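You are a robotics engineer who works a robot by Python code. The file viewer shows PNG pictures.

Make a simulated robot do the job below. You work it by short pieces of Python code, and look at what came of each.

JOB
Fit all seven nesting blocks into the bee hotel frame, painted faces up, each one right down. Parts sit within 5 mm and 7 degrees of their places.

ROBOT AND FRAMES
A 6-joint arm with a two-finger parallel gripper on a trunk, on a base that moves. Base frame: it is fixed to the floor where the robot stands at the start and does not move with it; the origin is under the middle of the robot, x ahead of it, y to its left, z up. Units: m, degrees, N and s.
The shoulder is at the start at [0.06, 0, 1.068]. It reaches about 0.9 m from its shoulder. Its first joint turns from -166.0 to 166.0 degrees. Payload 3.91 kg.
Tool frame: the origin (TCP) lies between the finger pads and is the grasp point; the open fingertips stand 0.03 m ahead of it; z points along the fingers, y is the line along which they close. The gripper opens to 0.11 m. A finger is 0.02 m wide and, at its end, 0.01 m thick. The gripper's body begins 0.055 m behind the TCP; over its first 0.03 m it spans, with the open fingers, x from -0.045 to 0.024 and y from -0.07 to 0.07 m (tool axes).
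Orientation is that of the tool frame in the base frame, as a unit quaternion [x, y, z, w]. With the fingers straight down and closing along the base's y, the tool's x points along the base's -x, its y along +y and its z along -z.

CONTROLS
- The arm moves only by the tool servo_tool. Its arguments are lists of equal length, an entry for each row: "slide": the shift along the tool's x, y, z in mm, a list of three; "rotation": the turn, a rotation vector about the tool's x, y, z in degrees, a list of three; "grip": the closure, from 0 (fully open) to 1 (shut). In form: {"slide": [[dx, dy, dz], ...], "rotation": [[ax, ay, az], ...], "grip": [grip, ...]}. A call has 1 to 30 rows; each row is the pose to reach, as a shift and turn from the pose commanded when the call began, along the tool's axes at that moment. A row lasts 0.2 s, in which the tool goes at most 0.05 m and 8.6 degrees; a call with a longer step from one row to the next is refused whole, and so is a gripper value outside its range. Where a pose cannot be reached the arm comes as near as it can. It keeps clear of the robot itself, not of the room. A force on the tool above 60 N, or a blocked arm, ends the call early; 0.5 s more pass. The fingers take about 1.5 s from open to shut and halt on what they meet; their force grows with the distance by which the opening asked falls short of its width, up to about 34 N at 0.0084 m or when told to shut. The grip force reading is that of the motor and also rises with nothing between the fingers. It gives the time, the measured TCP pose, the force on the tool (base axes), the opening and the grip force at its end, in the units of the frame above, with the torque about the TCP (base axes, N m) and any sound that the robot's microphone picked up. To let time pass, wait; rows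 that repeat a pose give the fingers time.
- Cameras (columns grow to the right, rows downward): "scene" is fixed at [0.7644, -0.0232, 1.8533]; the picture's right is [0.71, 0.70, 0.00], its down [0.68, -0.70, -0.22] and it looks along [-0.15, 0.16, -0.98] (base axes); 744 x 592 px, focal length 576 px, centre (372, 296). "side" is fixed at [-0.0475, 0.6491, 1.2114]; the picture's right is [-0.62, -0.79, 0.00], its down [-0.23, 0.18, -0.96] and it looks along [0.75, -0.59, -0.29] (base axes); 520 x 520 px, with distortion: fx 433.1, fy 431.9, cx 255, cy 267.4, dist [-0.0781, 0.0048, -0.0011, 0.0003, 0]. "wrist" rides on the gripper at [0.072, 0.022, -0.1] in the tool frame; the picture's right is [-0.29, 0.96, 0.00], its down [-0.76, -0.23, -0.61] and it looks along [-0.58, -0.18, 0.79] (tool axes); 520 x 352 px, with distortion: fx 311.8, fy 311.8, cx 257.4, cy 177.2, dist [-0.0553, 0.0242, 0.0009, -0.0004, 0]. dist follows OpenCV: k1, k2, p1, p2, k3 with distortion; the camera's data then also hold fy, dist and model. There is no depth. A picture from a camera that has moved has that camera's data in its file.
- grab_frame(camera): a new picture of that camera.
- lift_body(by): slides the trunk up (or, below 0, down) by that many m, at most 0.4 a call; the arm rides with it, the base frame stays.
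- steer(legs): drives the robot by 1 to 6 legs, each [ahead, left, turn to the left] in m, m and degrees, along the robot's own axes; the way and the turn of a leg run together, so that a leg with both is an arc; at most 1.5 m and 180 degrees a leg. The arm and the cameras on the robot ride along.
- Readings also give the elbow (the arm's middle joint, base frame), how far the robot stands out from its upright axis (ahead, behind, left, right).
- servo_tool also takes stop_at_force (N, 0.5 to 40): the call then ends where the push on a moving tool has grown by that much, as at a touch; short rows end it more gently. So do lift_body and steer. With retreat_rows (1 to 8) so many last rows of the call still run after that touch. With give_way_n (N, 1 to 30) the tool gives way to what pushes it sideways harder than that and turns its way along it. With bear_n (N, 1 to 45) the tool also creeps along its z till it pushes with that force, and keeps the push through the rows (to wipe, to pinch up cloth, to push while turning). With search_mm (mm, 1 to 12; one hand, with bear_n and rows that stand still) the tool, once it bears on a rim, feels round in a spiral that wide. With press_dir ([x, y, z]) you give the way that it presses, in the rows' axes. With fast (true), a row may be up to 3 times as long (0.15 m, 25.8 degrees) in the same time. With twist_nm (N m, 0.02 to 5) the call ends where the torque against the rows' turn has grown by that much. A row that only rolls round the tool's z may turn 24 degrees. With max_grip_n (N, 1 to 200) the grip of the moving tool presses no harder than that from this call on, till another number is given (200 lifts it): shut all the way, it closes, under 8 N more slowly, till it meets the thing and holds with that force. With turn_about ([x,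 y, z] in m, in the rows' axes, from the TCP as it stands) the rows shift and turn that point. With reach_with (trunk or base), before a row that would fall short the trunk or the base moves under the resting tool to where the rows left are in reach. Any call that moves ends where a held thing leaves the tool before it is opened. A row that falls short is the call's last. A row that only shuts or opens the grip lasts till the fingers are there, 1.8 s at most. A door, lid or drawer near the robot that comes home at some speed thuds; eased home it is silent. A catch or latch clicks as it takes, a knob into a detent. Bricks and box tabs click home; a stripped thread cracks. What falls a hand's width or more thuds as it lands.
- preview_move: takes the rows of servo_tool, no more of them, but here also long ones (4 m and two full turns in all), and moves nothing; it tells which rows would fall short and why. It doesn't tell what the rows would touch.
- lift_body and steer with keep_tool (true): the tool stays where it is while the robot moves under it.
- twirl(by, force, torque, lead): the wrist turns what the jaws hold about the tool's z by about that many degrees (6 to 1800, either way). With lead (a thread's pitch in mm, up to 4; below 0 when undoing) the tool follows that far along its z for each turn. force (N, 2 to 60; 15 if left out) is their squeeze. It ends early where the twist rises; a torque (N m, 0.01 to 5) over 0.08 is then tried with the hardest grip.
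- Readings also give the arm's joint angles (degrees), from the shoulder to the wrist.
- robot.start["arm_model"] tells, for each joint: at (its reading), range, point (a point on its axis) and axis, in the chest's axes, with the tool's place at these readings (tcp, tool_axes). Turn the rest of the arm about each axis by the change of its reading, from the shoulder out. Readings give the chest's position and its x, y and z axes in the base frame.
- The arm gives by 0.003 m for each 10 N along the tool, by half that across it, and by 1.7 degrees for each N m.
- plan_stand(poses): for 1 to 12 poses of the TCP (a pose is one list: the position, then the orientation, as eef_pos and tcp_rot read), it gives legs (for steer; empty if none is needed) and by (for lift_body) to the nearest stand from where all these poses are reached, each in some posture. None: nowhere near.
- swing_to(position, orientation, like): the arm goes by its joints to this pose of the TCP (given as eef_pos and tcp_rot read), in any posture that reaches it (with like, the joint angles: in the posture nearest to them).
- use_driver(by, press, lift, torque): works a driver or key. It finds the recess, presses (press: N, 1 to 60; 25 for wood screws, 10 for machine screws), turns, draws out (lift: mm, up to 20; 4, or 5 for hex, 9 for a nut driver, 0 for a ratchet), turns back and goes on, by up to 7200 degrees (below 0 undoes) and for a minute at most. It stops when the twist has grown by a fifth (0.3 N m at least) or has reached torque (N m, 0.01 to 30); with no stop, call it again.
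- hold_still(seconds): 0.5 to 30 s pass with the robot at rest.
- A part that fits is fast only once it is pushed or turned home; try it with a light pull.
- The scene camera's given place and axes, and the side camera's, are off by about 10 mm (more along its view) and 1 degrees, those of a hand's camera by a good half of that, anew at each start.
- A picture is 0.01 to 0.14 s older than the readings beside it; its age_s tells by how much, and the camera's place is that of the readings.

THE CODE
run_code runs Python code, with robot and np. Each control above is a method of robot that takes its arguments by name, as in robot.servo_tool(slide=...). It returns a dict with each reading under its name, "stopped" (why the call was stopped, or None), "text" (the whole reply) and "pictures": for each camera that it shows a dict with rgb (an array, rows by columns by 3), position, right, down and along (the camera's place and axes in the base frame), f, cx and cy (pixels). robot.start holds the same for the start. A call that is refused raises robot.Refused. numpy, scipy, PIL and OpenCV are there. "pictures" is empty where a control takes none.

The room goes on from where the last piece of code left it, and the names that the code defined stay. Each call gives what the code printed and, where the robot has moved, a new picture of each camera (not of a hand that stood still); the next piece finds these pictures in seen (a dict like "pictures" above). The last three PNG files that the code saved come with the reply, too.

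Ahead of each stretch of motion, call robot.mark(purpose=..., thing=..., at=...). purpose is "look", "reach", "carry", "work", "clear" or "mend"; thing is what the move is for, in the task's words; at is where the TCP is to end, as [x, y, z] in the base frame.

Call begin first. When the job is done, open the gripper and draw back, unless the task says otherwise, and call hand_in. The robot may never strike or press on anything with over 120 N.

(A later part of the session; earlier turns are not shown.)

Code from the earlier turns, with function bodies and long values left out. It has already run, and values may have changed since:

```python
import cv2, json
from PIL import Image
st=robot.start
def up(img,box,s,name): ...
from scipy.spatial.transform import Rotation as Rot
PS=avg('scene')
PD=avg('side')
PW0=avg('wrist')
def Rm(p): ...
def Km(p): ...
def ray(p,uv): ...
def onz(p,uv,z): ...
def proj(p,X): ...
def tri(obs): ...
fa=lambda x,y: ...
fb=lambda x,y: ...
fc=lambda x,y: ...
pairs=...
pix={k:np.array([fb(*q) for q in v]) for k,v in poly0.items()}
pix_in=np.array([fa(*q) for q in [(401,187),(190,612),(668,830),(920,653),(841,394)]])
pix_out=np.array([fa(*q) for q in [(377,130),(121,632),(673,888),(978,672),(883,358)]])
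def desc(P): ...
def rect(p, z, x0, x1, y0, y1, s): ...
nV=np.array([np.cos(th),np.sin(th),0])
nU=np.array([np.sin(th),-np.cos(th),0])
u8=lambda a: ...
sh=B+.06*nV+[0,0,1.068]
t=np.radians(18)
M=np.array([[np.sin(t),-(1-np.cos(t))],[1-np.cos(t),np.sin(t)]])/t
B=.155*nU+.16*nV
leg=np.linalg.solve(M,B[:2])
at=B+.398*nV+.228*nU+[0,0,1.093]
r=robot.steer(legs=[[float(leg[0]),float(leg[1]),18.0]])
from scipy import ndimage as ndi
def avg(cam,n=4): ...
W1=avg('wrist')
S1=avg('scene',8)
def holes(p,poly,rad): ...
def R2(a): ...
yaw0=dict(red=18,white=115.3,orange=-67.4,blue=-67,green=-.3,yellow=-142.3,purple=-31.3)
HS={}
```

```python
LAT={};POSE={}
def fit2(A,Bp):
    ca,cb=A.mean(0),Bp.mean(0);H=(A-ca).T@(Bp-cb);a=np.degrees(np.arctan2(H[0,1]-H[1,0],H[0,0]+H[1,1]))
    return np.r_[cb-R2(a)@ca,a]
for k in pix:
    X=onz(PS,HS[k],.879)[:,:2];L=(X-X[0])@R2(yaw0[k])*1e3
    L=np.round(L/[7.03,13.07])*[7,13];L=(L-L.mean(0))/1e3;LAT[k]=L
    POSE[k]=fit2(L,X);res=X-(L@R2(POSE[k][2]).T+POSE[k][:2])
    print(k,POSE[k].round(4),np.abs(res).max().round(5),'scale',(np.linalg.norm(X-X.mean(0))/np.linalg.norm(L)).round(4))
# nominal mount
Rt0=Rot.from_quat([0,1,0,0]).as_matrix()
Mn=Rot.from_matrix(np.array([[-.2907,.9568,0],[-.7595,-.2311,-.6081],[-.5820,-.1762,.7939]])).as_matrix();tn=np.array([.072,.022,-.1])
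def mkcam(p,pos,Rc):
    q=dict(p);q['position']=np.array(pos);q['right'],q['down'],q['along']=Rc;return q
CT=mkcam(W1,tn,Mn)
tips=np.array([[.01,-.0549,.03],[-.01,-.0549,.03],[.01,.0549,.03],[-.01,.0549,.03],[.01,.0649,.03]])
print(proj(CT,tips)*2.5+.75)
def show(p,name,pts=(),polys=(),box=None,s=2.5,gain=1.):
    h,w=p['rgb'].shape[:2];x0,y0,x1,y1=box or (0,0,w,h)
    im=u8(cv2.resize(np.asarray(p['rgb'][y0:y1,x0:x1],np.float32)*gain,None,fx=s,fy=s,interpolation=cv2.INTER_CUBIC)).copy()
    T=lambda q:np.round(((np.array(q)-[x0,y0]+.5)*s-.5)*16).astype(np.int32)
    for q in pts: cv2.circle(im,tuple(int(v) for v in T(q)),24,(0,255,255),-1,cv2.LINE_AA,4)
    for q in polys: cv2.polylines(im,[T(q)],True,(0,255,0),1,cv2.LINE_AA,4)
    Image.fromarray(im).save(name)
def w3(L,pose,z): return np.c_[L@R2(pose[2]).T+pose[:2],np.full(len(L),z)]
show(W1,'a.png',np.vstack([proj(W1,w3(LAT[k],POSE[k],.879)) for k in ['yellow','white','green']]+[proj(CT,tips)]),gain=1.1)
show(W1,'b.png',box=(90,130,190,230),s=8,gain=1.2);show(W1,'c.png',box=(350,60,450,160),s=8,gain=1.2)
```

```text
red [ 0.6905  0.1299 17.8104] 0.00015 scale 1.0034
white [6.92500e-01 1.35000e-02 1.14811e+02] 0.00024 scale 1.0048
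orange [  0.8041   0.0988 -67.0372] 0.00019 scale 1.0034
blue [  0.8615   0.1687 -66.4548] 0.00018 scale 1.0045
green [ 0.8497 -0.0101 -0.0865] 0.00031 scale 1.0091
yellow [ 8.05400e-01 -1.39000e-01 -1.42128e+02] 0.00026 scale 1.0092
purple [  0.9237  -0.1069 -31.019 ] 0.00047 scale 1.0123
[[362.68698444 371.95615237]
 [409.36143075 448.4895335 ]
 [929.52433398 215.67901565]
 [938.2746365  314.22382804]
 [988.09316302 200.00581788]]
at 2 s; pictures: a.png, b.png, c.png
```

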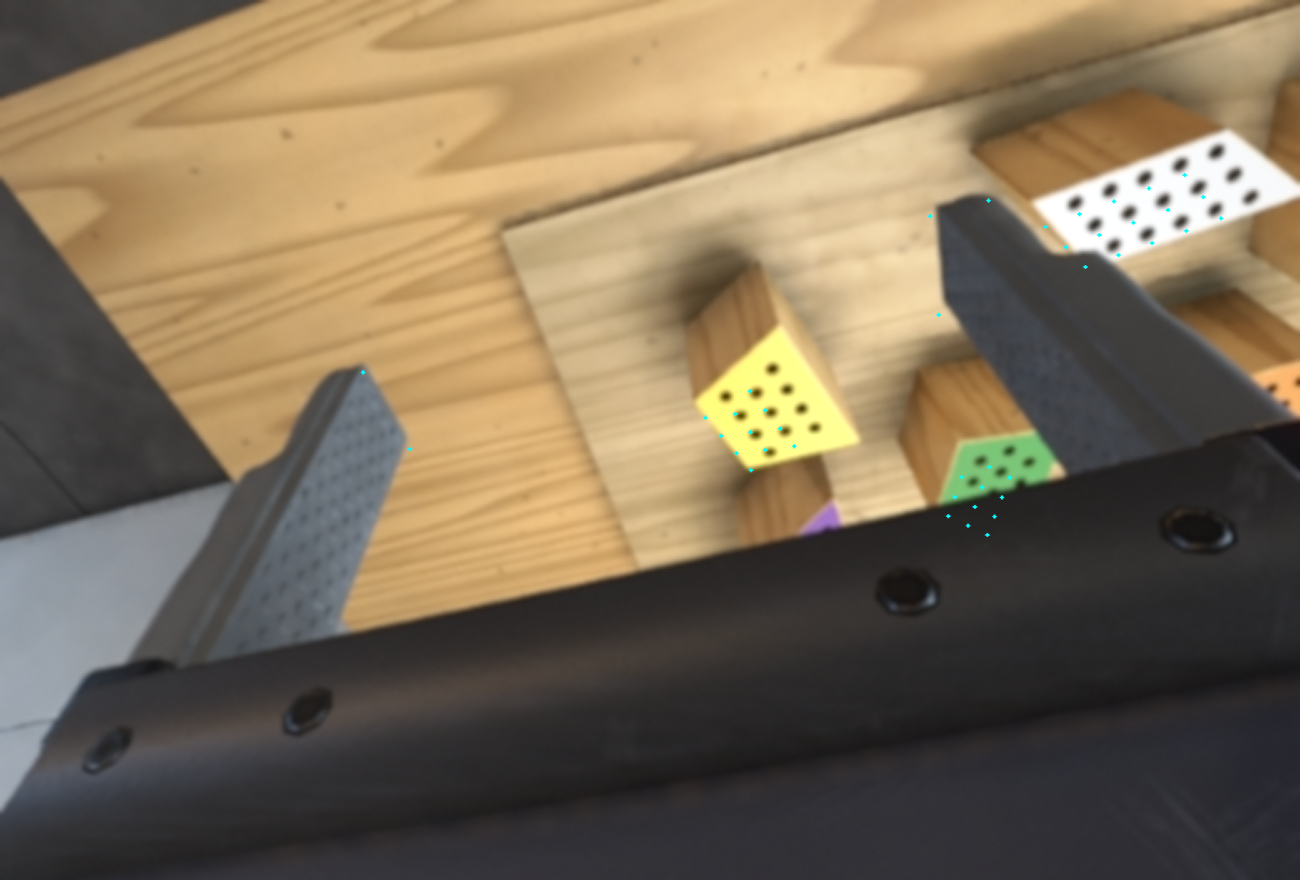

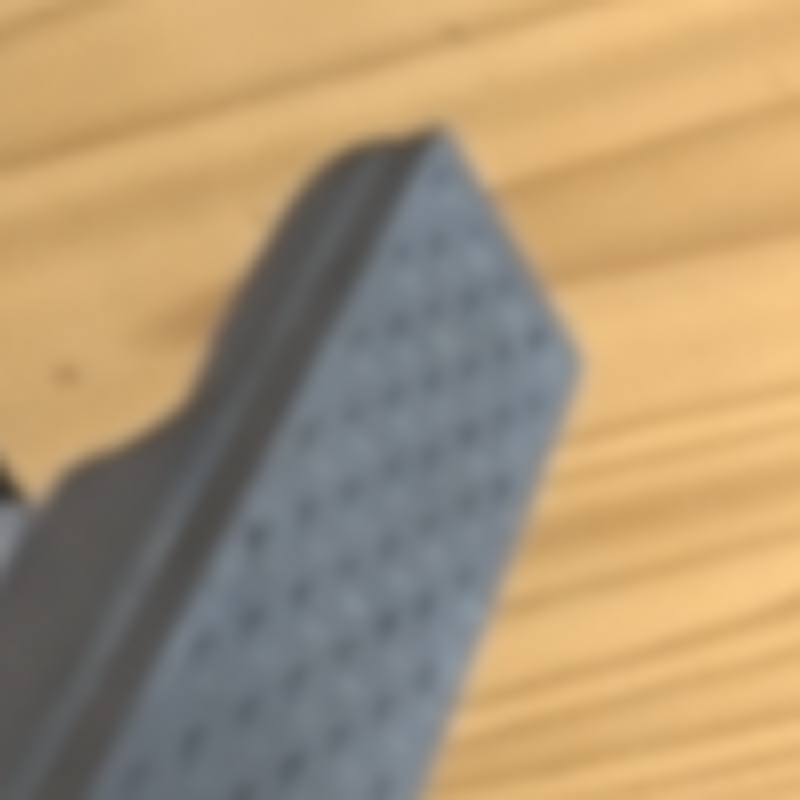

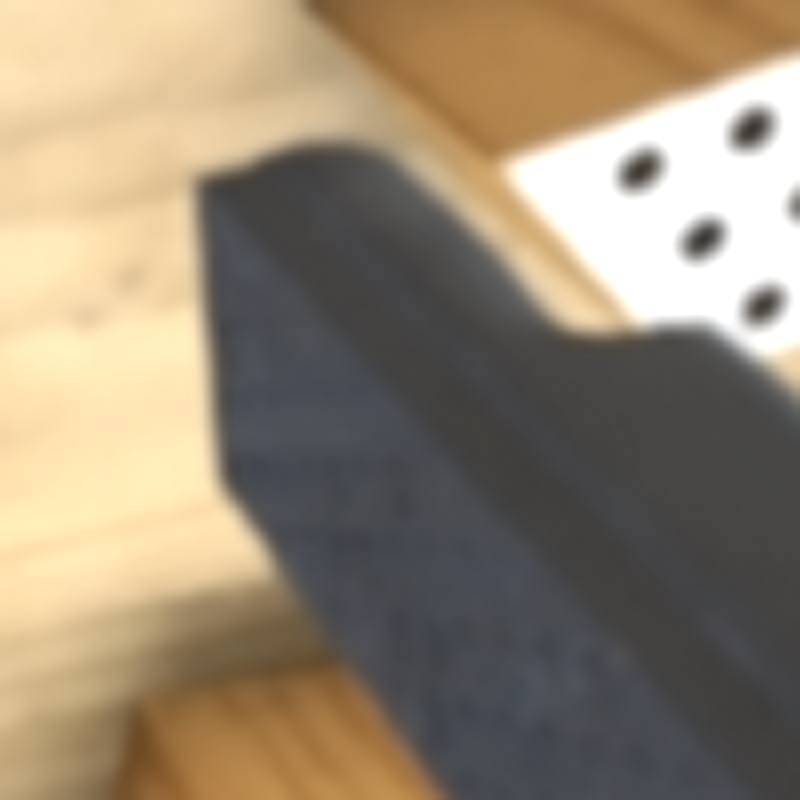

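```python
NAMES=list(pix)
P={};PRI={}
def addp(k,v,s,mean=None):
    P[k]=np.array(v,float).ravel();PRI[k]=(P[k].copy() if mean is None else np.array(mean,float).ravel(),np.broadcast_to(np.array(s,float),P[k].shape).copy())
d2r=np.pi/180
addp('scene',np.zeros(6),[.01,.01,.015,d2r,d2r,d2r]);addp('side',np.zeros(6),[.01,.01,.015,d2r,d2r,d2r]);addp('wrist',np.zeros(6),[.005,.005,.007,.6*d2r,.6*d2r,.6*d2r])
addp('zt',[.879],.03);addp('pitch',[1,1],.003)
for k in NAMES:
    addp('pose_'+k,POSE[k],[.05,.05,10])
    addp('poly_'+k,(onz(PS,pix[k],.879)[:,:2]-POSE[k][:2])@R2(POSE[k][2]),.003)
addp('fin',onz(PS,pix_in,.865)[:,:2],.05);addp('fout',onz(PS,pix_out,.865)[:,:2],.05);addp('zr',[.865],.03)
VIEW={}
def addview(n,p,r):
    # tcp pose: mean of the reading and of what the camera data give
    Rt=Rm(p).T@Mn;Rt=Rot.from_matrix(Rt)
    Rq=Rot.from_quat(r['tcp_rot']);Rt=Rot.concatenate([Rt,Rt,Rq]).mean()
    pos=.5*(p['position']-Rm(p).T@Mn@tn+np.array(r['eef_pos']))
    VIEW[n]=dict(p=p,pos=pos,R=Rt.as_matrix(),r=r);addp('v_'+n,np.zeros(6),[.0005]*3+[.1*d2r]*3)
def tool(n,Q=None):
    Q=Q or P;v=VIEW[n];d=Q['v_'+n];return v['pos']+d[:3],cv2.Rodrigues(d[3:])[0]@v['R']
def adj(p,d):
    Rc=Rm(p);return mkcam(p,p['position']+d[:3]@Rc,cv2.Rodrigues(d[3:])[0]@Rc)
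def cam(n,Q=None):
    Q=Q or P
    if n=='scene':return adj(PS,Q['scene'])
    if n=='side':return adj(PD,Q['side'])
    c=adj(CT,Q['wrist'])
    if n=='tool':return c
    t,R=tool(n,Q);return mkcam(VIEW[n]['p'],t+R@c['position'],Rm(c)@R.T)
OBS={}
def obs_pts(key,camn,fn,uv,s):
    uv=np.atleast_2d(np.array(uv,float));OBS[key]=lambda Q,C:((proj(C(camn),fn(Q))-uv)/s).ravel()
def hole3(k,idx=slice(None)): return lambda Q:w3(LAT[k][idx]*Q['pitch'],Q['pose_'+k],Q['zt'][0])
def corn3(k,idx=slice(None)): return lambda Q:w3(Q['poly_'+k].reshape(-1,2)[idx],Q['pose_'+k],Q['zt'][0])
def fr3(k,idx=slice(None)): return lambda Q:w3(Q[k].reshape(-1,2)[idx],np.zeros(3),Q['zr'][0])
class Track(dict):
    def __getitem__(s,k): s.used.add(k);return dict.__getitem__(s,k)
def solve(free=None,verbose=True,iters=6):
    global COV,IDX
    ks=list(free or P);IDX={};n=0
    for k in ks: IDX[k]=slice(n,n+len(P[k]));n+=len(P[k])
    dep={}
    for o,f in OBS.items():
        T=Track(P);T.used=set();f(T,lambda c:cam(c,T));dep[o]=T.used&set(ks)
    os_=[o for o in OBS if dep[o]]
    def mkC(Q):
        ch={}
        def C(c):
            if c not in ch: ch[c]=cam(c,Q)
            return ch[c]
        return C
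    for it in range(iters):
        C=mkC(P);r0={o:OBS[o](P,C) for o in os_};off={};m=0
        for o in os_: off[o]=slice(m,m+len(r0[o]));m+=len(r0[o])
        J=np.zeros((m,n));rr=np.concatenate([r0[o] for o in os_])
        for k in ks:
            oo=[o for o in os_ if k in dep[o]]
            for i in range(len(P[k])):
                Q=dict(P);Q[k]=P[k].copy();Q[k][i]+=1e-6;C=mkC(Q)
                for o in oo: J[off[o],IDX[k].start+i]=(OBS[o](Q,C)-r0[o])/1e-6
        w=1/np.sqrt(1+(rr/2)**2) if it<2 else 1/(1+(rr/2.5)**2)
        ps=np.concatenate([PRI[k][1] for k in ks]);pr=np.concatenate([P[k]-PRI[k][0] for k in ks])
        H=J.T@(J*w[:,None])+np.diag(1/ps**2);g=J.T@(w*rr)+pr/ps**2
        dx=-np.linalg.solve(H,g)
        for k in ks:P[k]=P[k]+dx[IDX[k]]
    COV=np.linalg.inv(H)
    if verbose:
        C=mkC(P);print({o:round(float(np.sqrt(np.mean(OBS[o](P,C)**2))),1) for o in os_ if verbose is True or verbose in o})
def sd(k): return np.sqrt(np.diag(COV)[IDX[k]])
def rep(*ks):
    for k in ks: print(k,P[k].round(4),'+-',sd(k).round(4))
np.set_printoptions(suppress=True,linewidth=200)
addview('w0',PW0,st);addview('w1',W1,r)
for k in NAMES:
    obs_pts('Sh_'+k,'scene',hole3(k),HS[k],.08);obs_pts('Sc_'+k,'scene',corn3(k),pix[k],.6)
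obs_pts('S_fin','scene',fr3('fin'),pix_in,.6);obs_pts('S_fout','scene',fr3('fout'),pix_out,.6)
obs_pts('D_fout','side',fr3('fout'),[pairs[k][1] for k in['fo_bl','fo_br','fo_tr','fo_apex','fo_tl']],.8)
for k,a,ii in[('red','red',[0,1,2,3]),('white','wh',[0,1,2,3]),('blue','bl',[0,3,2,1]),('yellow','y',[0,3])]:
    obs_pts('Dc_'+k,'side',corn3(k,ii),[pairs[a+str(i+1)][1] for i in range(len(ii))],.6)
g8=lambda x,y,x0,y0:np.array([x0+(x+.5)/8-.5,y0+(y+.5)/8-.5])
tipuv=[g8(444,122,90,130),g8(587,362,90,130),g8(195,177,350,60),g8(220,487,350,60)]
obs_pts('tips0','tool',lambda Q:tips[:4],tipuv,.5)
# tie points
addp('tp1',[.682,-.54,.79],.1);addp('tp2',[.75,-.29,.8],.1)
for c,uv in[('w0',(358/2.5-.3,584/2.5-.3)),('side',(406,274))]:obs_pts('tp1'+c,c,lambda Q:Q['tp1'],uv,1.)
for c,uv in[('w1',(503/2.5-.3,233/2.5-.3)),('side',fc(1113,215)),('scene',(263,527.5))]:obs_pts('tp2'+c,c,lambda Q:Q['tp2'],uv,1.)
def find_holes(c,X,R=np.eye(3),search=.005,rh=.003,minc=.35):
    # c camera, X predicted hole centres, R: columns = plane axes. returns indices, pixels
    g=c['rgb'].max(2).astype(np.float32);h,w=g.shape;idx=[];uv=[]
    a=np.arange(-.0066,.00661,.0003);A,Bq=np.meshgrid(a,a);rr=np.hypot(A,Bq)
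    for i,x in enumerate(X):
        x0=x.copy();ok=True
        for it in range(7):
            q=proj(c,x+np.c_[A.ravel(),Bq.ravel()]@R[:,:2].T).astype(np.float32)
            m=(rr<.0055).ravel()
            if q[m].min()<0 or q[m,0].max()>w-1 or q[m,1].max()>h-1: ok=False;break
            im=cv2.remap(g,q[:,0].reshape(A.shape),q[:,1].reshape(A.shape),cv2.INTER_LINEAR)
            ring=im[(rr>.0052)&(rr<.0062)];bg=np.median(ring)
            wt=np.clip(bg*.85-im,0,None)*(rr<(.0065 if it<3 else .0052))
            if wt.sum()<=0: ok=False;break
            x=x+R[:,:2]@np.array([(wt*A).sum(),(wt*Bq).sum()])/wt.sum()
        if ok and np.linalg.norm(x-x0)<search and im[rr<.0012].mean()<bg*(1-minc) and np.percentile(ring,3)>bg*.8:
            idx.append(i);uv.append(proj(c,x)[0])
    return idx,np.array(uv)
g25=lambda x,y:np.array([(x+.5)/2.5-.5,(y+.5)/2.5-.5])
for k,sh_ in[('yellow',(21,-21)),('white',(31,-24))]:
    q=proj(W1,w3(LAT[k],POSE[k],.879))+np.array(sh_)/2.5
    ii,uv=find_holes(W1,onz(W1,q,.879));print(k,ii);obs_pts('w1h_'+k,'w1',hole3(k,ii),uv,.15)
solve()
def add_holes(n,ks=None,**kw):
    c=cam(n)
    for k in ks or NAMES:
        ii,uv=find_holes(c,hole3(k)(P),**kw)
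        if len(ii)>=3: obs_pts(n+'h_'+k,n,hole3(k,ii),uv,.15);print(n,k,len(ii),(uv-proj(c,hole3(k,ii)(P))).mean(0).round(2))
add_holes('w1');solve();rep('scene','side','wrist','zt','zr','pitch','pose_red','fin')
```

```text
yellow [0, 1, 2, 3, 4, 5, 6, 7, 8, 9, 10]
white [1, 2, 3, 4, 5, 6, 7, 8, 9, 10, 11, 12, 13, 14]
{'Sh_red': 0.4, 'Sc_red': 0.4, 'Sh_white': 0.7, 'Sc_white': 0.2, 'Sh_orange': 0.5, 'Sc_orange': 0.0, 'Sh_blue': 0.4, 'Sc_blue': 0.2, 'Sh_green': 0.5, 'Sc_green': 0.0, 'Sh_yellow': 0.4, 'Sc_yellow': 0.1, 'Sh_purple': 0.5, 'Sc_purple': 0.0, 'S_fin': 0.0, 'S_fout': 0.2, 'D_fout': 0.4, 'Dc_red': 0.6, 'Dc_white': 0.3, 'Dc_blue': 0.4, 'Dc_yellow': 0.3, 'tips0': 1.0, 'tp1w0': 0.0, 'tp1side': 0.0, 'tp2w1': 0.3, 'tp2side': 0.6, 'tp2scene': 0.6, 'w1h_yellow': 0.4, 'w1h_white': 0.4}
w1 white 14 [ 0. -0.]
w1 green 5 [ 0.04 -0.01]
w1 yellow 11 [0. 0.]
{'Sh_red': 0.4, 'Sc_red': 0.4, 'Sh_white': 0.7, 'Sc_white': 0.2, 'Sh_orange': 0.5, 'Sc_orange': 0.0, 'Sh_blue': 0.4, 'Sc_blue': 0.2, 'Sh_green': 0.5, 'Sc_green': 0.0, 'Sh_yellow': 0.4, 'Sc_yellow': 0.1, 'Sh_purple': 0.5, 'Sc_purple': 0.0, 'S_fin': 0.0, 'S_fout': 0.2, 'D_fout': 0.4, 'Dc_red': 0.6, 'Dc_white': 0.3, 'Dc_blue': 0.4, 'Dc_yellow': 0.3, 'tips0': 1.0, 'tp1w0': 0.0, 'tp1side': 0.0, 'tp2w1': 0.3, 'tp2side': 0.6, 'tp2scene': 0.6, 'w1h_yellow': 0.4, 'w1h_white': 0.4, 'w1h_green': 0.2}
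scene [-0.0028  0.0011  0.0047 -0.0164 -0.0037 -0.0103] +- [0.0044 0.003  0.0016 0.0029 0.0044 0.0031]
side [-0.0035  0.0042  0.0087 -0.0006 -0.0005  0.008 ] +- [0.0045 0.0042 0.0039 0.004  0.0042 0.0034]
wrist [-0.0032  0.0033  0.0013 -0.0087 -0.0158 -0.0003] +- [0.0005 0.0004 0.0003 0.0022 0.0029 0.0021]
zt [0.8805] +- [0.001]
zr [0.8677] +- [0.0016]
pitch [1.0005 1.0001] +- [0.0021 0.0022]
pose_red [ 0.6803  0.1404 17.1321] +- [0.0012 0.001  0.2016]
fin [0.5344 0.4126 0.5813 0.2668 0.7286 0.3147 0.7468 0.4079 0.6763 0.4545] +- [0.0022 0.002  0.0019 0.0017 0.002  0.0017 0.0022 0.002  0.0023 0.0021]
at 2 s; pictures: none, as the robot has not moved
```

```python
def Rdown(psi): return Rot.from_euler('z',psi,degrees=True).as_matrix()@Rt0
def yaw_of(R): return np.degrees(np.arctan2(-R[1,0],-R[0,0]))
CMD=dict(pos=tool('w1')[0].copy(),R=Rdown(17.68),psi=17.68,g=0.)
LOG=[]
def gw(w): return float(np.clip(1-w/.11,0,1))
def rows_of(poss,psis,gs):
    sl=[((np.array(p)-CMD['pos'])@CMD['R']*1e3).round(3).tolist() for p in poss]
    ro=[(np.array([0,0,-(a-CMD['psi'])])).round(4).tolist() for a in psis]
    return dict(slide=sl,rotation=ro,grip=[float(g) for g in gs])
def run_rows(poss,psis,gs,**kw):
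    global r
    r=robot.servo_tool(**rows_of(poss,psis,gs),**kw)
    CMD.update(pos=np.array(poss[-1],float),psi=float(psis[-1]),R=Rdown(psis[-1]),g=float(gs[-1]))
    Rr=Rot.from_quat(r['tcp_rot']).as_matrix()
    e=np.array(r['eef_pos'])-CMD['pos'];er=Rot.from_matrix(Rr@CMD['R'].T).as_rotvec(degrees=True)
    print('t',r['clock'],'stopped',r['stopped'],'eef',r['eef_pos'],'err mm',(e*1e3).round(1),'deg',er.round(2),'F',r['force'],'T',r['wrist_torque'],'w',r['width'],r['grasp_force'],[l for l in r['text'].split('\n') if 'sound' in l or 'heard' in l])
    if r['stopped']: print(r['text']);CMD['pos']=np.array(r['eef_pos'],float)
    LOG.append((CMD['pos'].copy(),CMD['psi'],e,er,r['stopped']))
    return r
def path(way,psi,g=None,rad=.04,turn=(0,1),gr=(0,.7),vmax=.042,wmax=8.2,acc=.014):
    W=[CMD['pos']]+[np.array(w,float) for w in way];pts=[W[0]]
    for i in range(1,len(W)-1):
        a,b=W[i-1]-W[i],W[i+1]-W[i];la,lb=np.linalg.norm(a),np.linalg.norm(b)
        rd=rad[i-1] if np.ndim(rad) else (rad,rad)
        A=W[i]+a/la*min(rd[0],la*(1 if i==1 else .5));Bq=W[i]+b/lb*min(rd[1],lb*(1 if i==len(W)-2 else .5))
        pts+=[(1-t)**2*A+2*t*(1-t)*W[i]+t*t*Bq for t in np.linspace(0,1,20)]
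    pts=np.array(pts+[W[-1]]);s=np.r_[0,np.cumsum(np.linalg.norm(np.diff(pts,axis=0),axis=1)+1e-9)]
    f=np.linspace(0,1,600);L=s[-1];dpsi=psi-CMD['psi']
    tf=np.clip((f-turn[0])/(turn[1]-turn[0]),0,1);dw=np.clip(np.minimum(tf,1-tf)/.1,0,1);tf=np.cumsum(dw)/dw.sum()
    ds=np.maximum(L*np.diff(f),np.abs(dpsi)*np.diff(tf)*vmax/wmax);m=np.cumsum(ds)-ds/2
    v=np.minimum(vmax,np.sqrt(2*acc*np.minimum(m,ds.sum()-m)));T=np.r_[0,np.cumsum(ds/v)]
    n=max(2,int(np.ceil(T[-1])));ff=np.interp(np.linspace(0,T[-1],n+1)[1:],T,f)
    poss=np.array([np.interp(ff*L,s,pts[:,i]) for i in range(3)]).T
    psis=CMD['psi']+dpsi*np.interp(ff,f,tf)
    g=CMD['g'] if g is None else g
    gs=np.where(ff>=gr[0],g,CMD['g'])
    return poss,psis,gs
def go(way,psi,g=None,skw={},**kw): return run_rows(*path(way,psi,g,**kw),**skw)
def poly(k): return P['poly_'+k].reshape(-1,2)
def centroid(Q):
    x,y=Q.T;c=x*np.roll(y,-1)-y*np.roll(x,-1);return np.array([((x+np.roll(x,-1))*c).sum(),((y+np.roll(y,-1))*c).sum()])/(3*c.sum())
def sides(k):
    Q=poly(k);lo=Q[Q[:,1]<Q[:,1].min()+.003];hi=Q[Q[:,1]>Q[:,1].max()-.003];return lo,hi
def gpt(k):
    lo,hi=sides(k);c=centroid(poly(k));a=max(lo[:,0].min(),hi[:,0].min());b=min(lo[:,0].max(),hi[:,0].max())
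    return np.array([np.clip(c[0],a+.014,b-.014),(lo[:,1].mean()+hi[:,1].mean())/2]),hi[:,1].mean()-lo[:,1].mean(),(a,b)
for k in NAMES: print(k,gpt(k),centroid(poly(k)))
k='red';gp,wd,_=gpt(k);G=w3(gp[None],P['pose_'+k],P['zt'][0]+.03-.017)[0];print(G)
robot.mark(purpose='reach',thing='red nesting block',at=G.round(4).tolist())
H=G+[0,0,.065]
go([H+[0,0,.04],H],P['pose_'+k][2],gw(wd+.024),rad=[(.1,.04)])
addview('w2',avg('wrist'),r);add_holes('w2');solve(verbose='w2');rep('scene','wrist','zt','pose_red','v_w2')
def overlay(n,name,ks=None,**kw):
    c=cam(n);show(c,name,np.vstack([proj(c,hole3(k)(P)) for k in ks or NAMES]),[proj(c,dense(corn3(k)(P))) for k in ks or NAMES]+[proj(c,dense(fr3(k)(P))) for k in('fin','fout')],**kw)
def dense(X): return np.vstack([np.linspace(a,b,8,endpoint=False) for a,b in zip(X,np.roll(X,-1,0))])
overlay('w2','a.png',['red','white','orange','blue'])
```

```text
red (array([-0.00200296,  0.00130028]), np.float64(0.04106362676196114), (np.float64(-0.04016444711163885), np.float64(0.024892255350833763))) [-0.00200296  0.00032   ]
white (array([-0.00003294, -0.00033907]), np.float64(0.04120950579841312), (np.float64(-0.031662423857791167), np.float64(0.02475557644457258))) [-0.00003294 -0.00086212]
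orange (array([ 0.00302811, -0.00101211]), np.float64(0.048278363381323214), (np.float64(-0.04390930534827166), np.float64(0.030463183378650203))) [0.00302811 0.00056673]
blue (array([-0.00274607, -0.00179335]), np.float64(0.05343044023642388), (np.float64(-0.028538005636262496), np.float64(0.013847536810256342))) [-0.00274607 -0.00008936]
green (array([-0.00033799, -0.000388  ]), np.float64(0.053898099663730534), (np.float64(-0.027460138312669), np.float64(0.02235340806914756))) [-0.00033799  0.00035352]
yellow (array([-0.00032174, -0.00007784]), np.float64(0.05515816051367728), (np.float64(-0.023288446075273403), np.float64(0.026768241147477393))) [-0.00032174 -0.00229468]
purple (array([-0.0044336 ,  0.00094541]), np.float64(0.049762039365412535), (np.float64(-0.021329255947211655), np.float64(0.01953314704944419))) [-0.0044336  0.0003402]
[0.67797225 0.14106586 0.89354767]
t 5.1 stopped None eef [0.678, 0.1405, 0.9575] err mm [ 0.  -0.6 -1. ] deg [-0.1  -0.13  0.12] F [0.2, -0.6, -0.4] T [0.01, 0.04, -0.01] w 0.0646 0.2 []
w2 white 14 [0.93 1.31]
w2 orange 7 [0.48 1.13]
{'w2h_white': 0.3, 'w2h_orange': 0.4}
scene [-0.0017  0.0007  0.0044 -0.0162 -0.0033 -0.0123] +- [0.0041 0.0028 0.0013 0.0029 0.0042 0.002 ]
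wrist [-0.0033  0.0035  0.0013 -0.0108 -0.0165 -0.0018] +- [0.0003 0.0003 0.0003 0.0016 0.0018 0.0016]
zt [0.8805] +- [0.0006]
pose_red [ 0.6807  0.1409 17.0229] +- [0.0005 0.0005 0.1486]
v_w2 [-0.0001 -0.0001 -0.      0.0006  0.0013 -0.0003] +- [0.0005 0.0004 0.0004 0.0015 0.0015 0.0013]
at 5 s; pictures: scene, wrist, side, a.png
```

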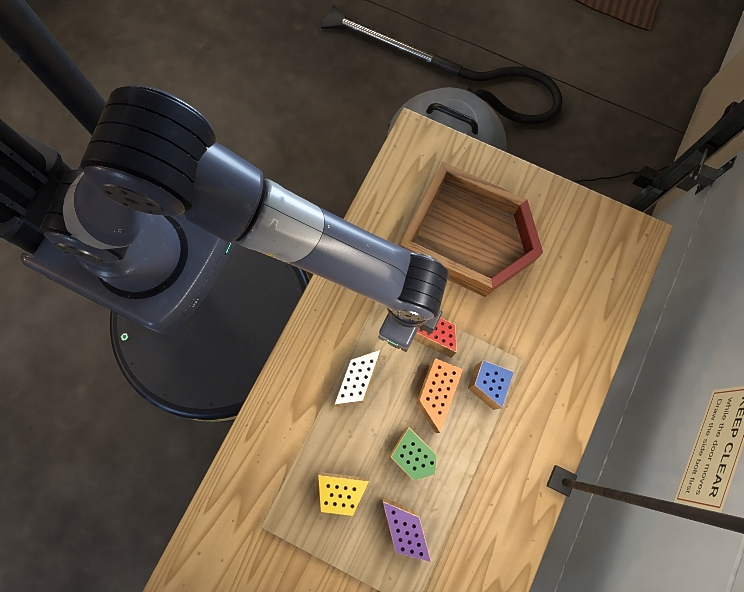

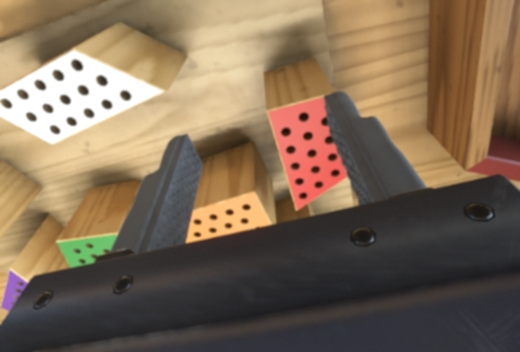

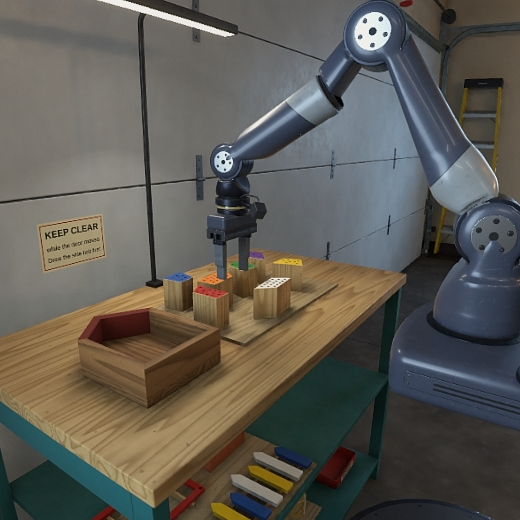

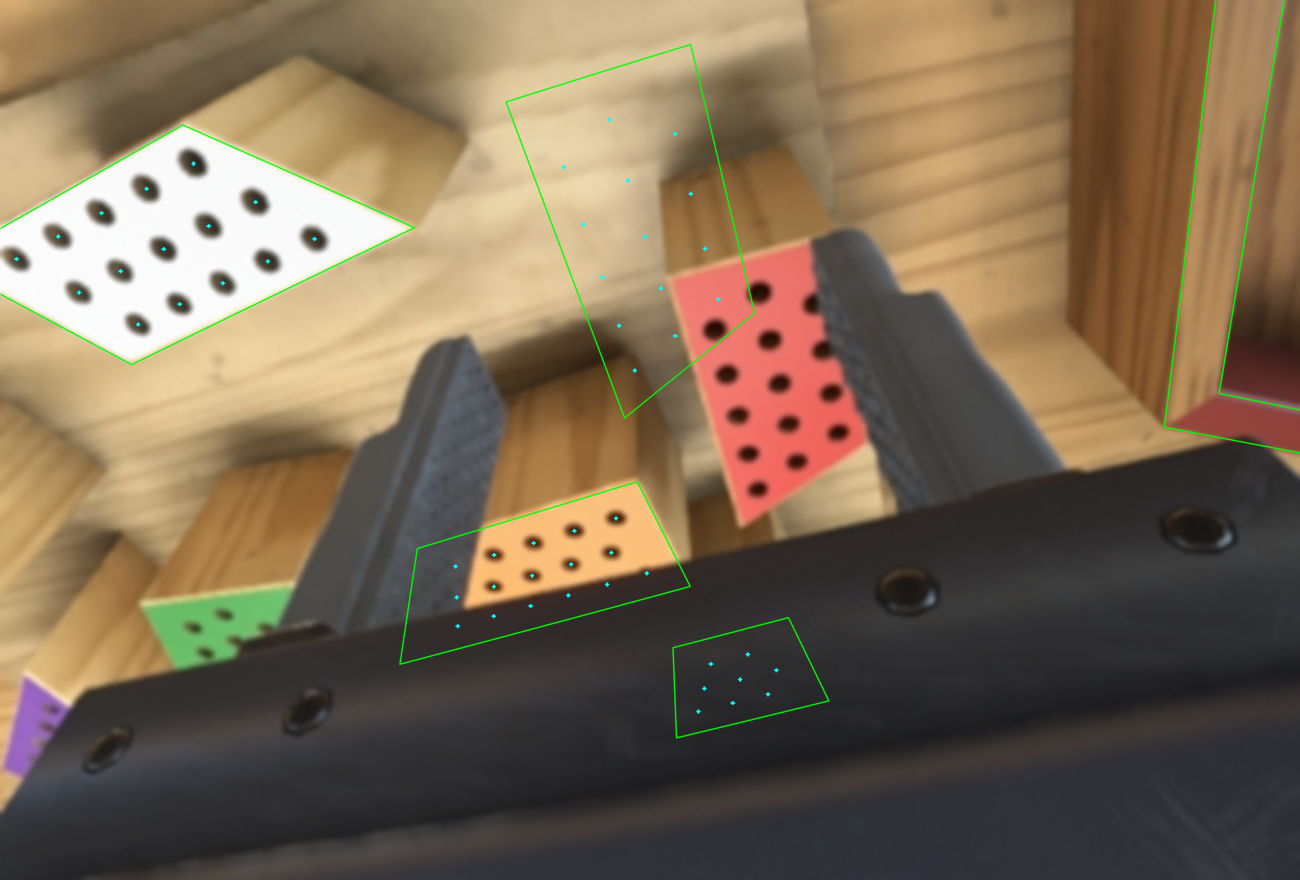

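```python
S2=avg('scene');D2=avg('side')
c=cam('w2')
Xc=onz(c,[g25(669,275),g25(740,529)],P['zt'][0])[:,:2]
p0=fit2(poly('red')[[1,2]],Xc);print(p0)
addp('pose2_red',p0,[.05,.05,10])
def hole3p(k,pk,idx=slice(None),zk='zt'): return lambda Q:w3(LAT[k][idx]*Q['pitch'],Q[pk],Q[zk][0])
def corn3p(k,pk,idx=slice(None),zk='zt'): return lambda Q:w3(Q['poly_'+k].reshape(-1,2)[idx],Q[pk],Q[zk][0])
ii,uv=find_holes(c,hole3p('red','pose2_red')(P));print(ii)
obs_pts('w2h_red','w2',hole3p('red','pose2_red',ii),uv,.15);solve(verbose='w2');rep('pose2_red','pose_red','zt','wrist')
df=np.abs(S2['rgb']-S1['rgb']);Image.fromarray(u8(df*3)).save('b.png')
wn=avg('wrist');print('change between wrist frames',np.abs(wn['rgb']-VIEW['w2']['p']['rgb']).max())
t2=tips.copy();t2[:,1]=np.sign(t2[:,1])*.0646/2
show(c,'a.png',proj(cam('tool'),t2[:4]),[proj(c,dense(corn3p('red','pose2_red')(P)))],box=(140,60,400,230),s=5)
show(c,'c.png',box=(0,10,200,160),s=6)
```

```text
[ 0.7221468   0.17726438 16.33507471]
[0, 1, 2, 3, 4, 5, 6, 7, 8, 9, 13]
{'w2h_white': 0.3, 'w2h_orange': 0.4, 'w2h_red': 0.3}
pose2_red [ 0.7219  0.1779 17.1491] +- [0.0006 0.0005 0.1369]
pose_red [ 0.6807  0.1408 17.0258] +- [0.0005 0.0005 0.1485]
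zt [0.8805] +- [0.0006]
wrist [-0.0033  0.0036  0.0013 -0.0109 -0.0164 -0.0017] +- [0.0003 0.0003 0.0003 0.0016 0.0018 0.0016]
change between wrist frames 5.5
at 5 s; pictures: b.png, a.png, c.png
```

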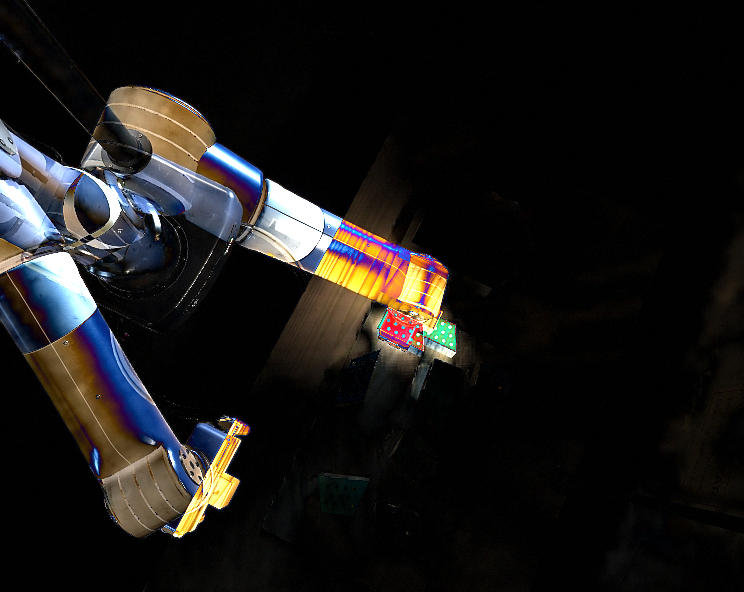

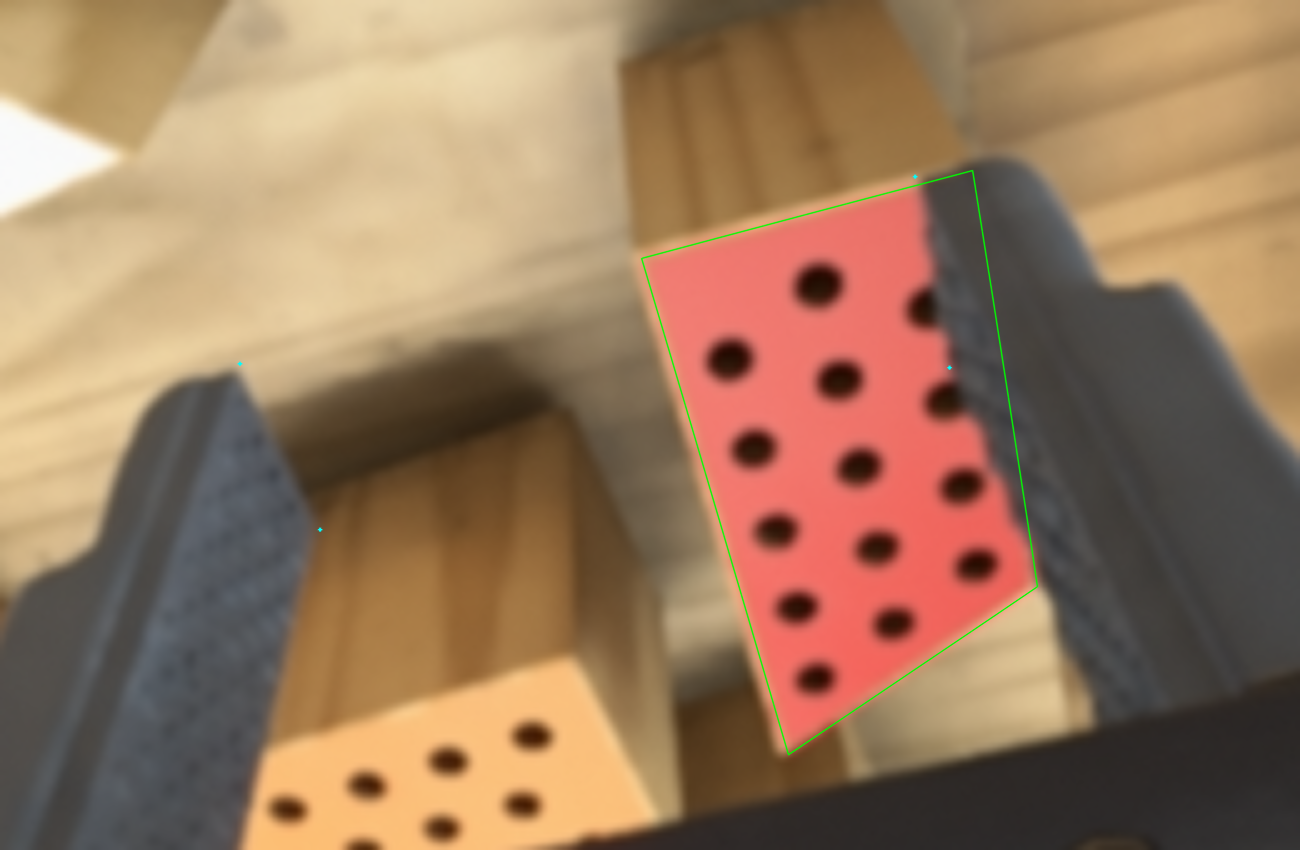

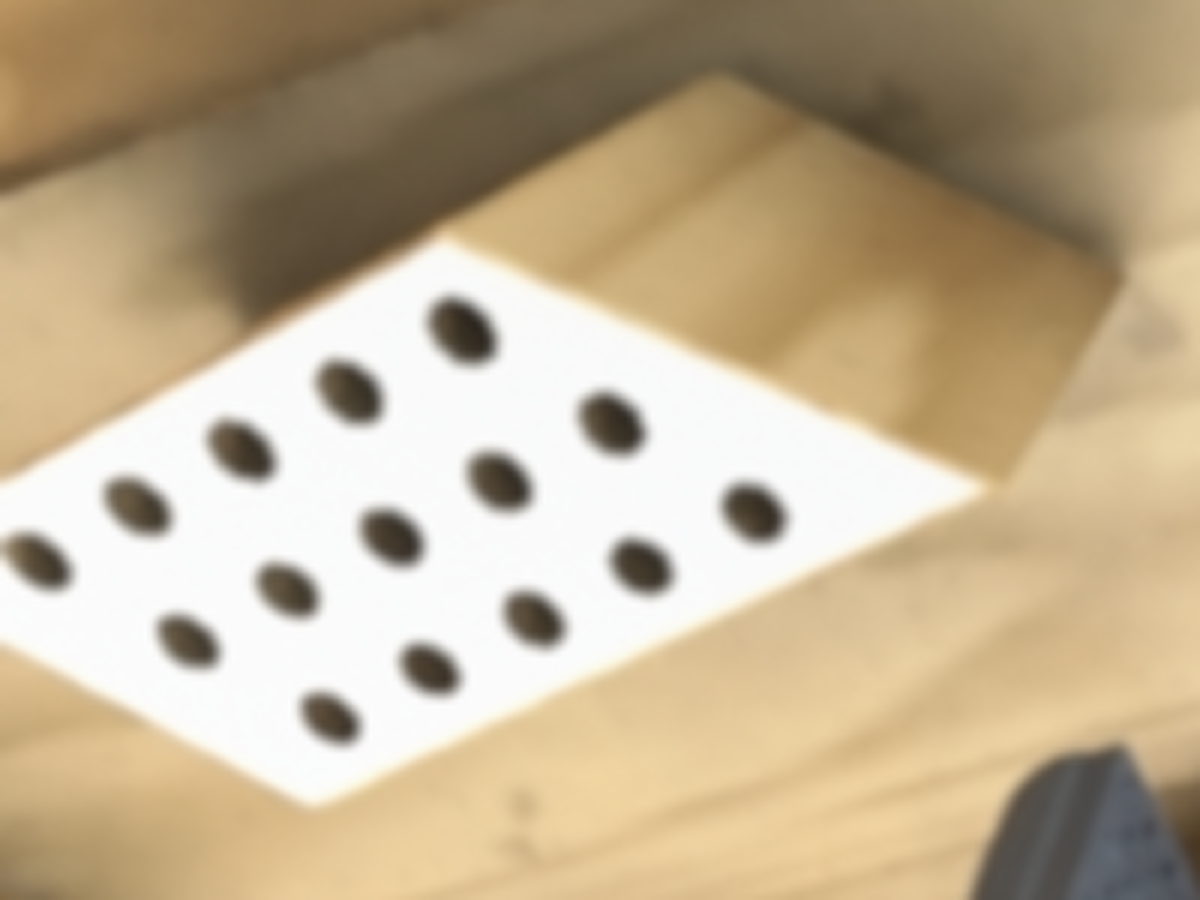

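```python
import matplotlib;matplotlib.use('Agg');import matplotlib.pyplot as plt
g5=lambda x,y:np.array([140+(x+.5)/5-.5,60+(y+.5)/5-.5])
def prof(c,A,Bq,t0,t1,half=.006,step=.0001):
    e=(Bq-A)/np.linalg.norm(Bq-A);n=np.array([e[1],-e[0],0]);s=np.arange(-half,half+1e-9,step);ts=np.linspace(t0,t1,40)
    X=A+ts[:,None,None]*(Bq-A)+s[None,:,None]*n;q=proj(c,X.reshape(-1,3)).astype(np.float32).reshape(40,-1,2)
    h,w=c['rgb'].shape[:2]
    if q.min()<0 or q[...,0].max()>w-1 or q[...,1].max()>h-1: return None
    im=cv2.remap(np.asarray(c['rgb'],np.float32),q[...,0],q[...,1],cv2.INTER_CUBIC)
    return s,im.mean(0),A+(t0+t1)/2*(Bq-A),n,im
c=cam('scene');fig,ax=plt.subplots(9,5,figsize=(17,17))
for a,k in zip(ax,NAMES+['fin','fout']):
    X=corn3(k)(P) if k in NAMES else fr3(k)(P)
    for i in range(len(X)):
        s,pr,_,_,_=prof(c,X[i],X[(i+1)%len(X)],.15,.85)
        for j,cl in enumerate('rgb'):a[i].plot(s*1e3,pr[:,j],cl)
        a[i].set_title(k+str(i),fontsize=9);a[i].grid()
plt.tight_layout();plt.savefig('a.png',dpi=85);plt.close()
c=cam('w2');fig,ax=plt.subplots(2,4,figsize=(17,8));ax=ax.ravel()
Xr=corn3p('red','pose2_red')(P);Xw=corn3('white')(P)
for a,(X,i,t0,t1,nm) in zip(ax,[(Xr,0,.3,.85,'r'),(Xr,1,.1,.9,'r'),(Xr,2,.2,.8,'r'),(Xw,0,.2,.8,'w'),(Xw,1,.1,.5,'w'),(Xw,3,.2,.8,'w'),(fr3('fin')(P),1,.5,.9,'fin'),(fr3('fout')(P),1,.5,.9,'fout')]):
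    s,pr,_,_,_=prof(c,X[i],X[(i+1)%len(X)],t0,t1,.004)
    for j,cl in enumerate('rgb'):a.plot(s*1e3,pr[:,j],cl)
    a.set_title(nm+str(i));a.grid()
plt.tight_layout();plt.savefig('b.png',dpi=80);plt.close()
```

```text
Traceback (most recent call last):
  File "code12", line 1, in <module>
    import matplotlib;matplotlib.use('Agg');import matplotlib.pyplot as plt
    ^^^^^^^^^^^^^^^^^
ModuleNotFoundError: No module named 'matplotlib'
at 5 s; pictures: none, as the robot has not moved
```

```python
g5=lambda x,y:np.array([140+(x+.5)/5-.5,60+(y+.5)/5-.5])
def prof(c,A,Bq,t0,t1,half=.006,step=.0001):
    e=(Bq-A)/np.linalg.norm(Bq-A);n=np.array([e[1],-e[0],0]);s=np.arange(-half,half+1e-9,step);ts=np.linspace(t0,t1,40)
    X=A+ts[:,None,None]*(Bq-A)+s[None,:,None]*n;q=proj(c,X.reshape(-1,3)).astype(np.float32).reshape(40,-1,2)
    h,w=c['rgb'].shape[:2]
    if q.min()<0 or q[...,0].max()>w-1 or q[...,1].max()>h-1: return None
    im=cv2.remap(np.asarray(c['rgb'],np.float32),q[...,0].copy(),q[...,1].copy(),cv2.INTER_CUBIC)
    return s,im.mean(0),A+(t0+t1)/2*(Bq-A),n,im
def plot(s,pr,title,w=260,h=150):
    im=np.full((h,w,3),255,np.uint8);fx=lambda v:(v-s[0])/(s[-1]-s[0])*(w-10)+5
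    for m in range(int(round(s[0]*1e3)),int(round(s[-1]*1e3))+1): cv2.line(im,(int(fx(m/1e3)),0),(int(fx(m/1e3)),h),(0,0,0) if m==0 else (215,215,215),1)
    for j,cl in enumerate([(255,0,0),(0,160,0),(0,0,255)]): cv2.polylines(im,[np.c_[fx(s),h-3-pr[:,j]/262*(h-6)].astype(np.int32)],False,cl,1,cv2.LINE_AA)
    cv2.putText(im,title,(6,h-6),0,.45,(0,0,0),1,cv2.LINE_AA);im[-1]=0;return im
def grid(ims,nc,name):
    ims=list(ims)
    while len(ims)%nc: ims.append(ims[0]*0+255)
    Image.fromarray(np.vstack([np.hstack(ims[i:i+nc]) for i in range(0,len(ims),nc)])).save(name)
c=cam('scene');ims=[]
for k in NAMES+['fin','fout']:
    X=corn3(k)(P) if k in NAMES else fr3(k)(P)
    for i in range(len(X)):
        s,pr,_,_,_=prof(c,X[i],X[(i+1)%len(X)],.15,.85);ims.append(plot(s,pr,k+str(i)))
grid(ims,5,'a.png')
c=cam('w2');ims=[]
Xr=corn3p('red','pose2_red')(P);Xw=corn3('white')(P)
for (X,i,t0,t1,nm) in [(Xr,0,.3,.85,'r'),(Xr,1,.1,.9,'r'),(Xr,2,.2,.8,'r'),(Xw,0,.2,.8,'w'),(Xw,1,.1,.5,'w'),(Xw,3,.2,.8,'w'),(fr3('fin')(P),1,.5,.9,'fin'),(fr3('fout')(P),1,.5,.9,'fout')]:
    s,pr,_,_,_=prof(c,X[i],X[(i+1)%len(X)],t0,t1,.004);ims.append(plot(s,pr,nm+str(i),320,260))
grid(ims,4,'b.png')
```

```text
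at 5 s; pictures: a.png, b.png
```

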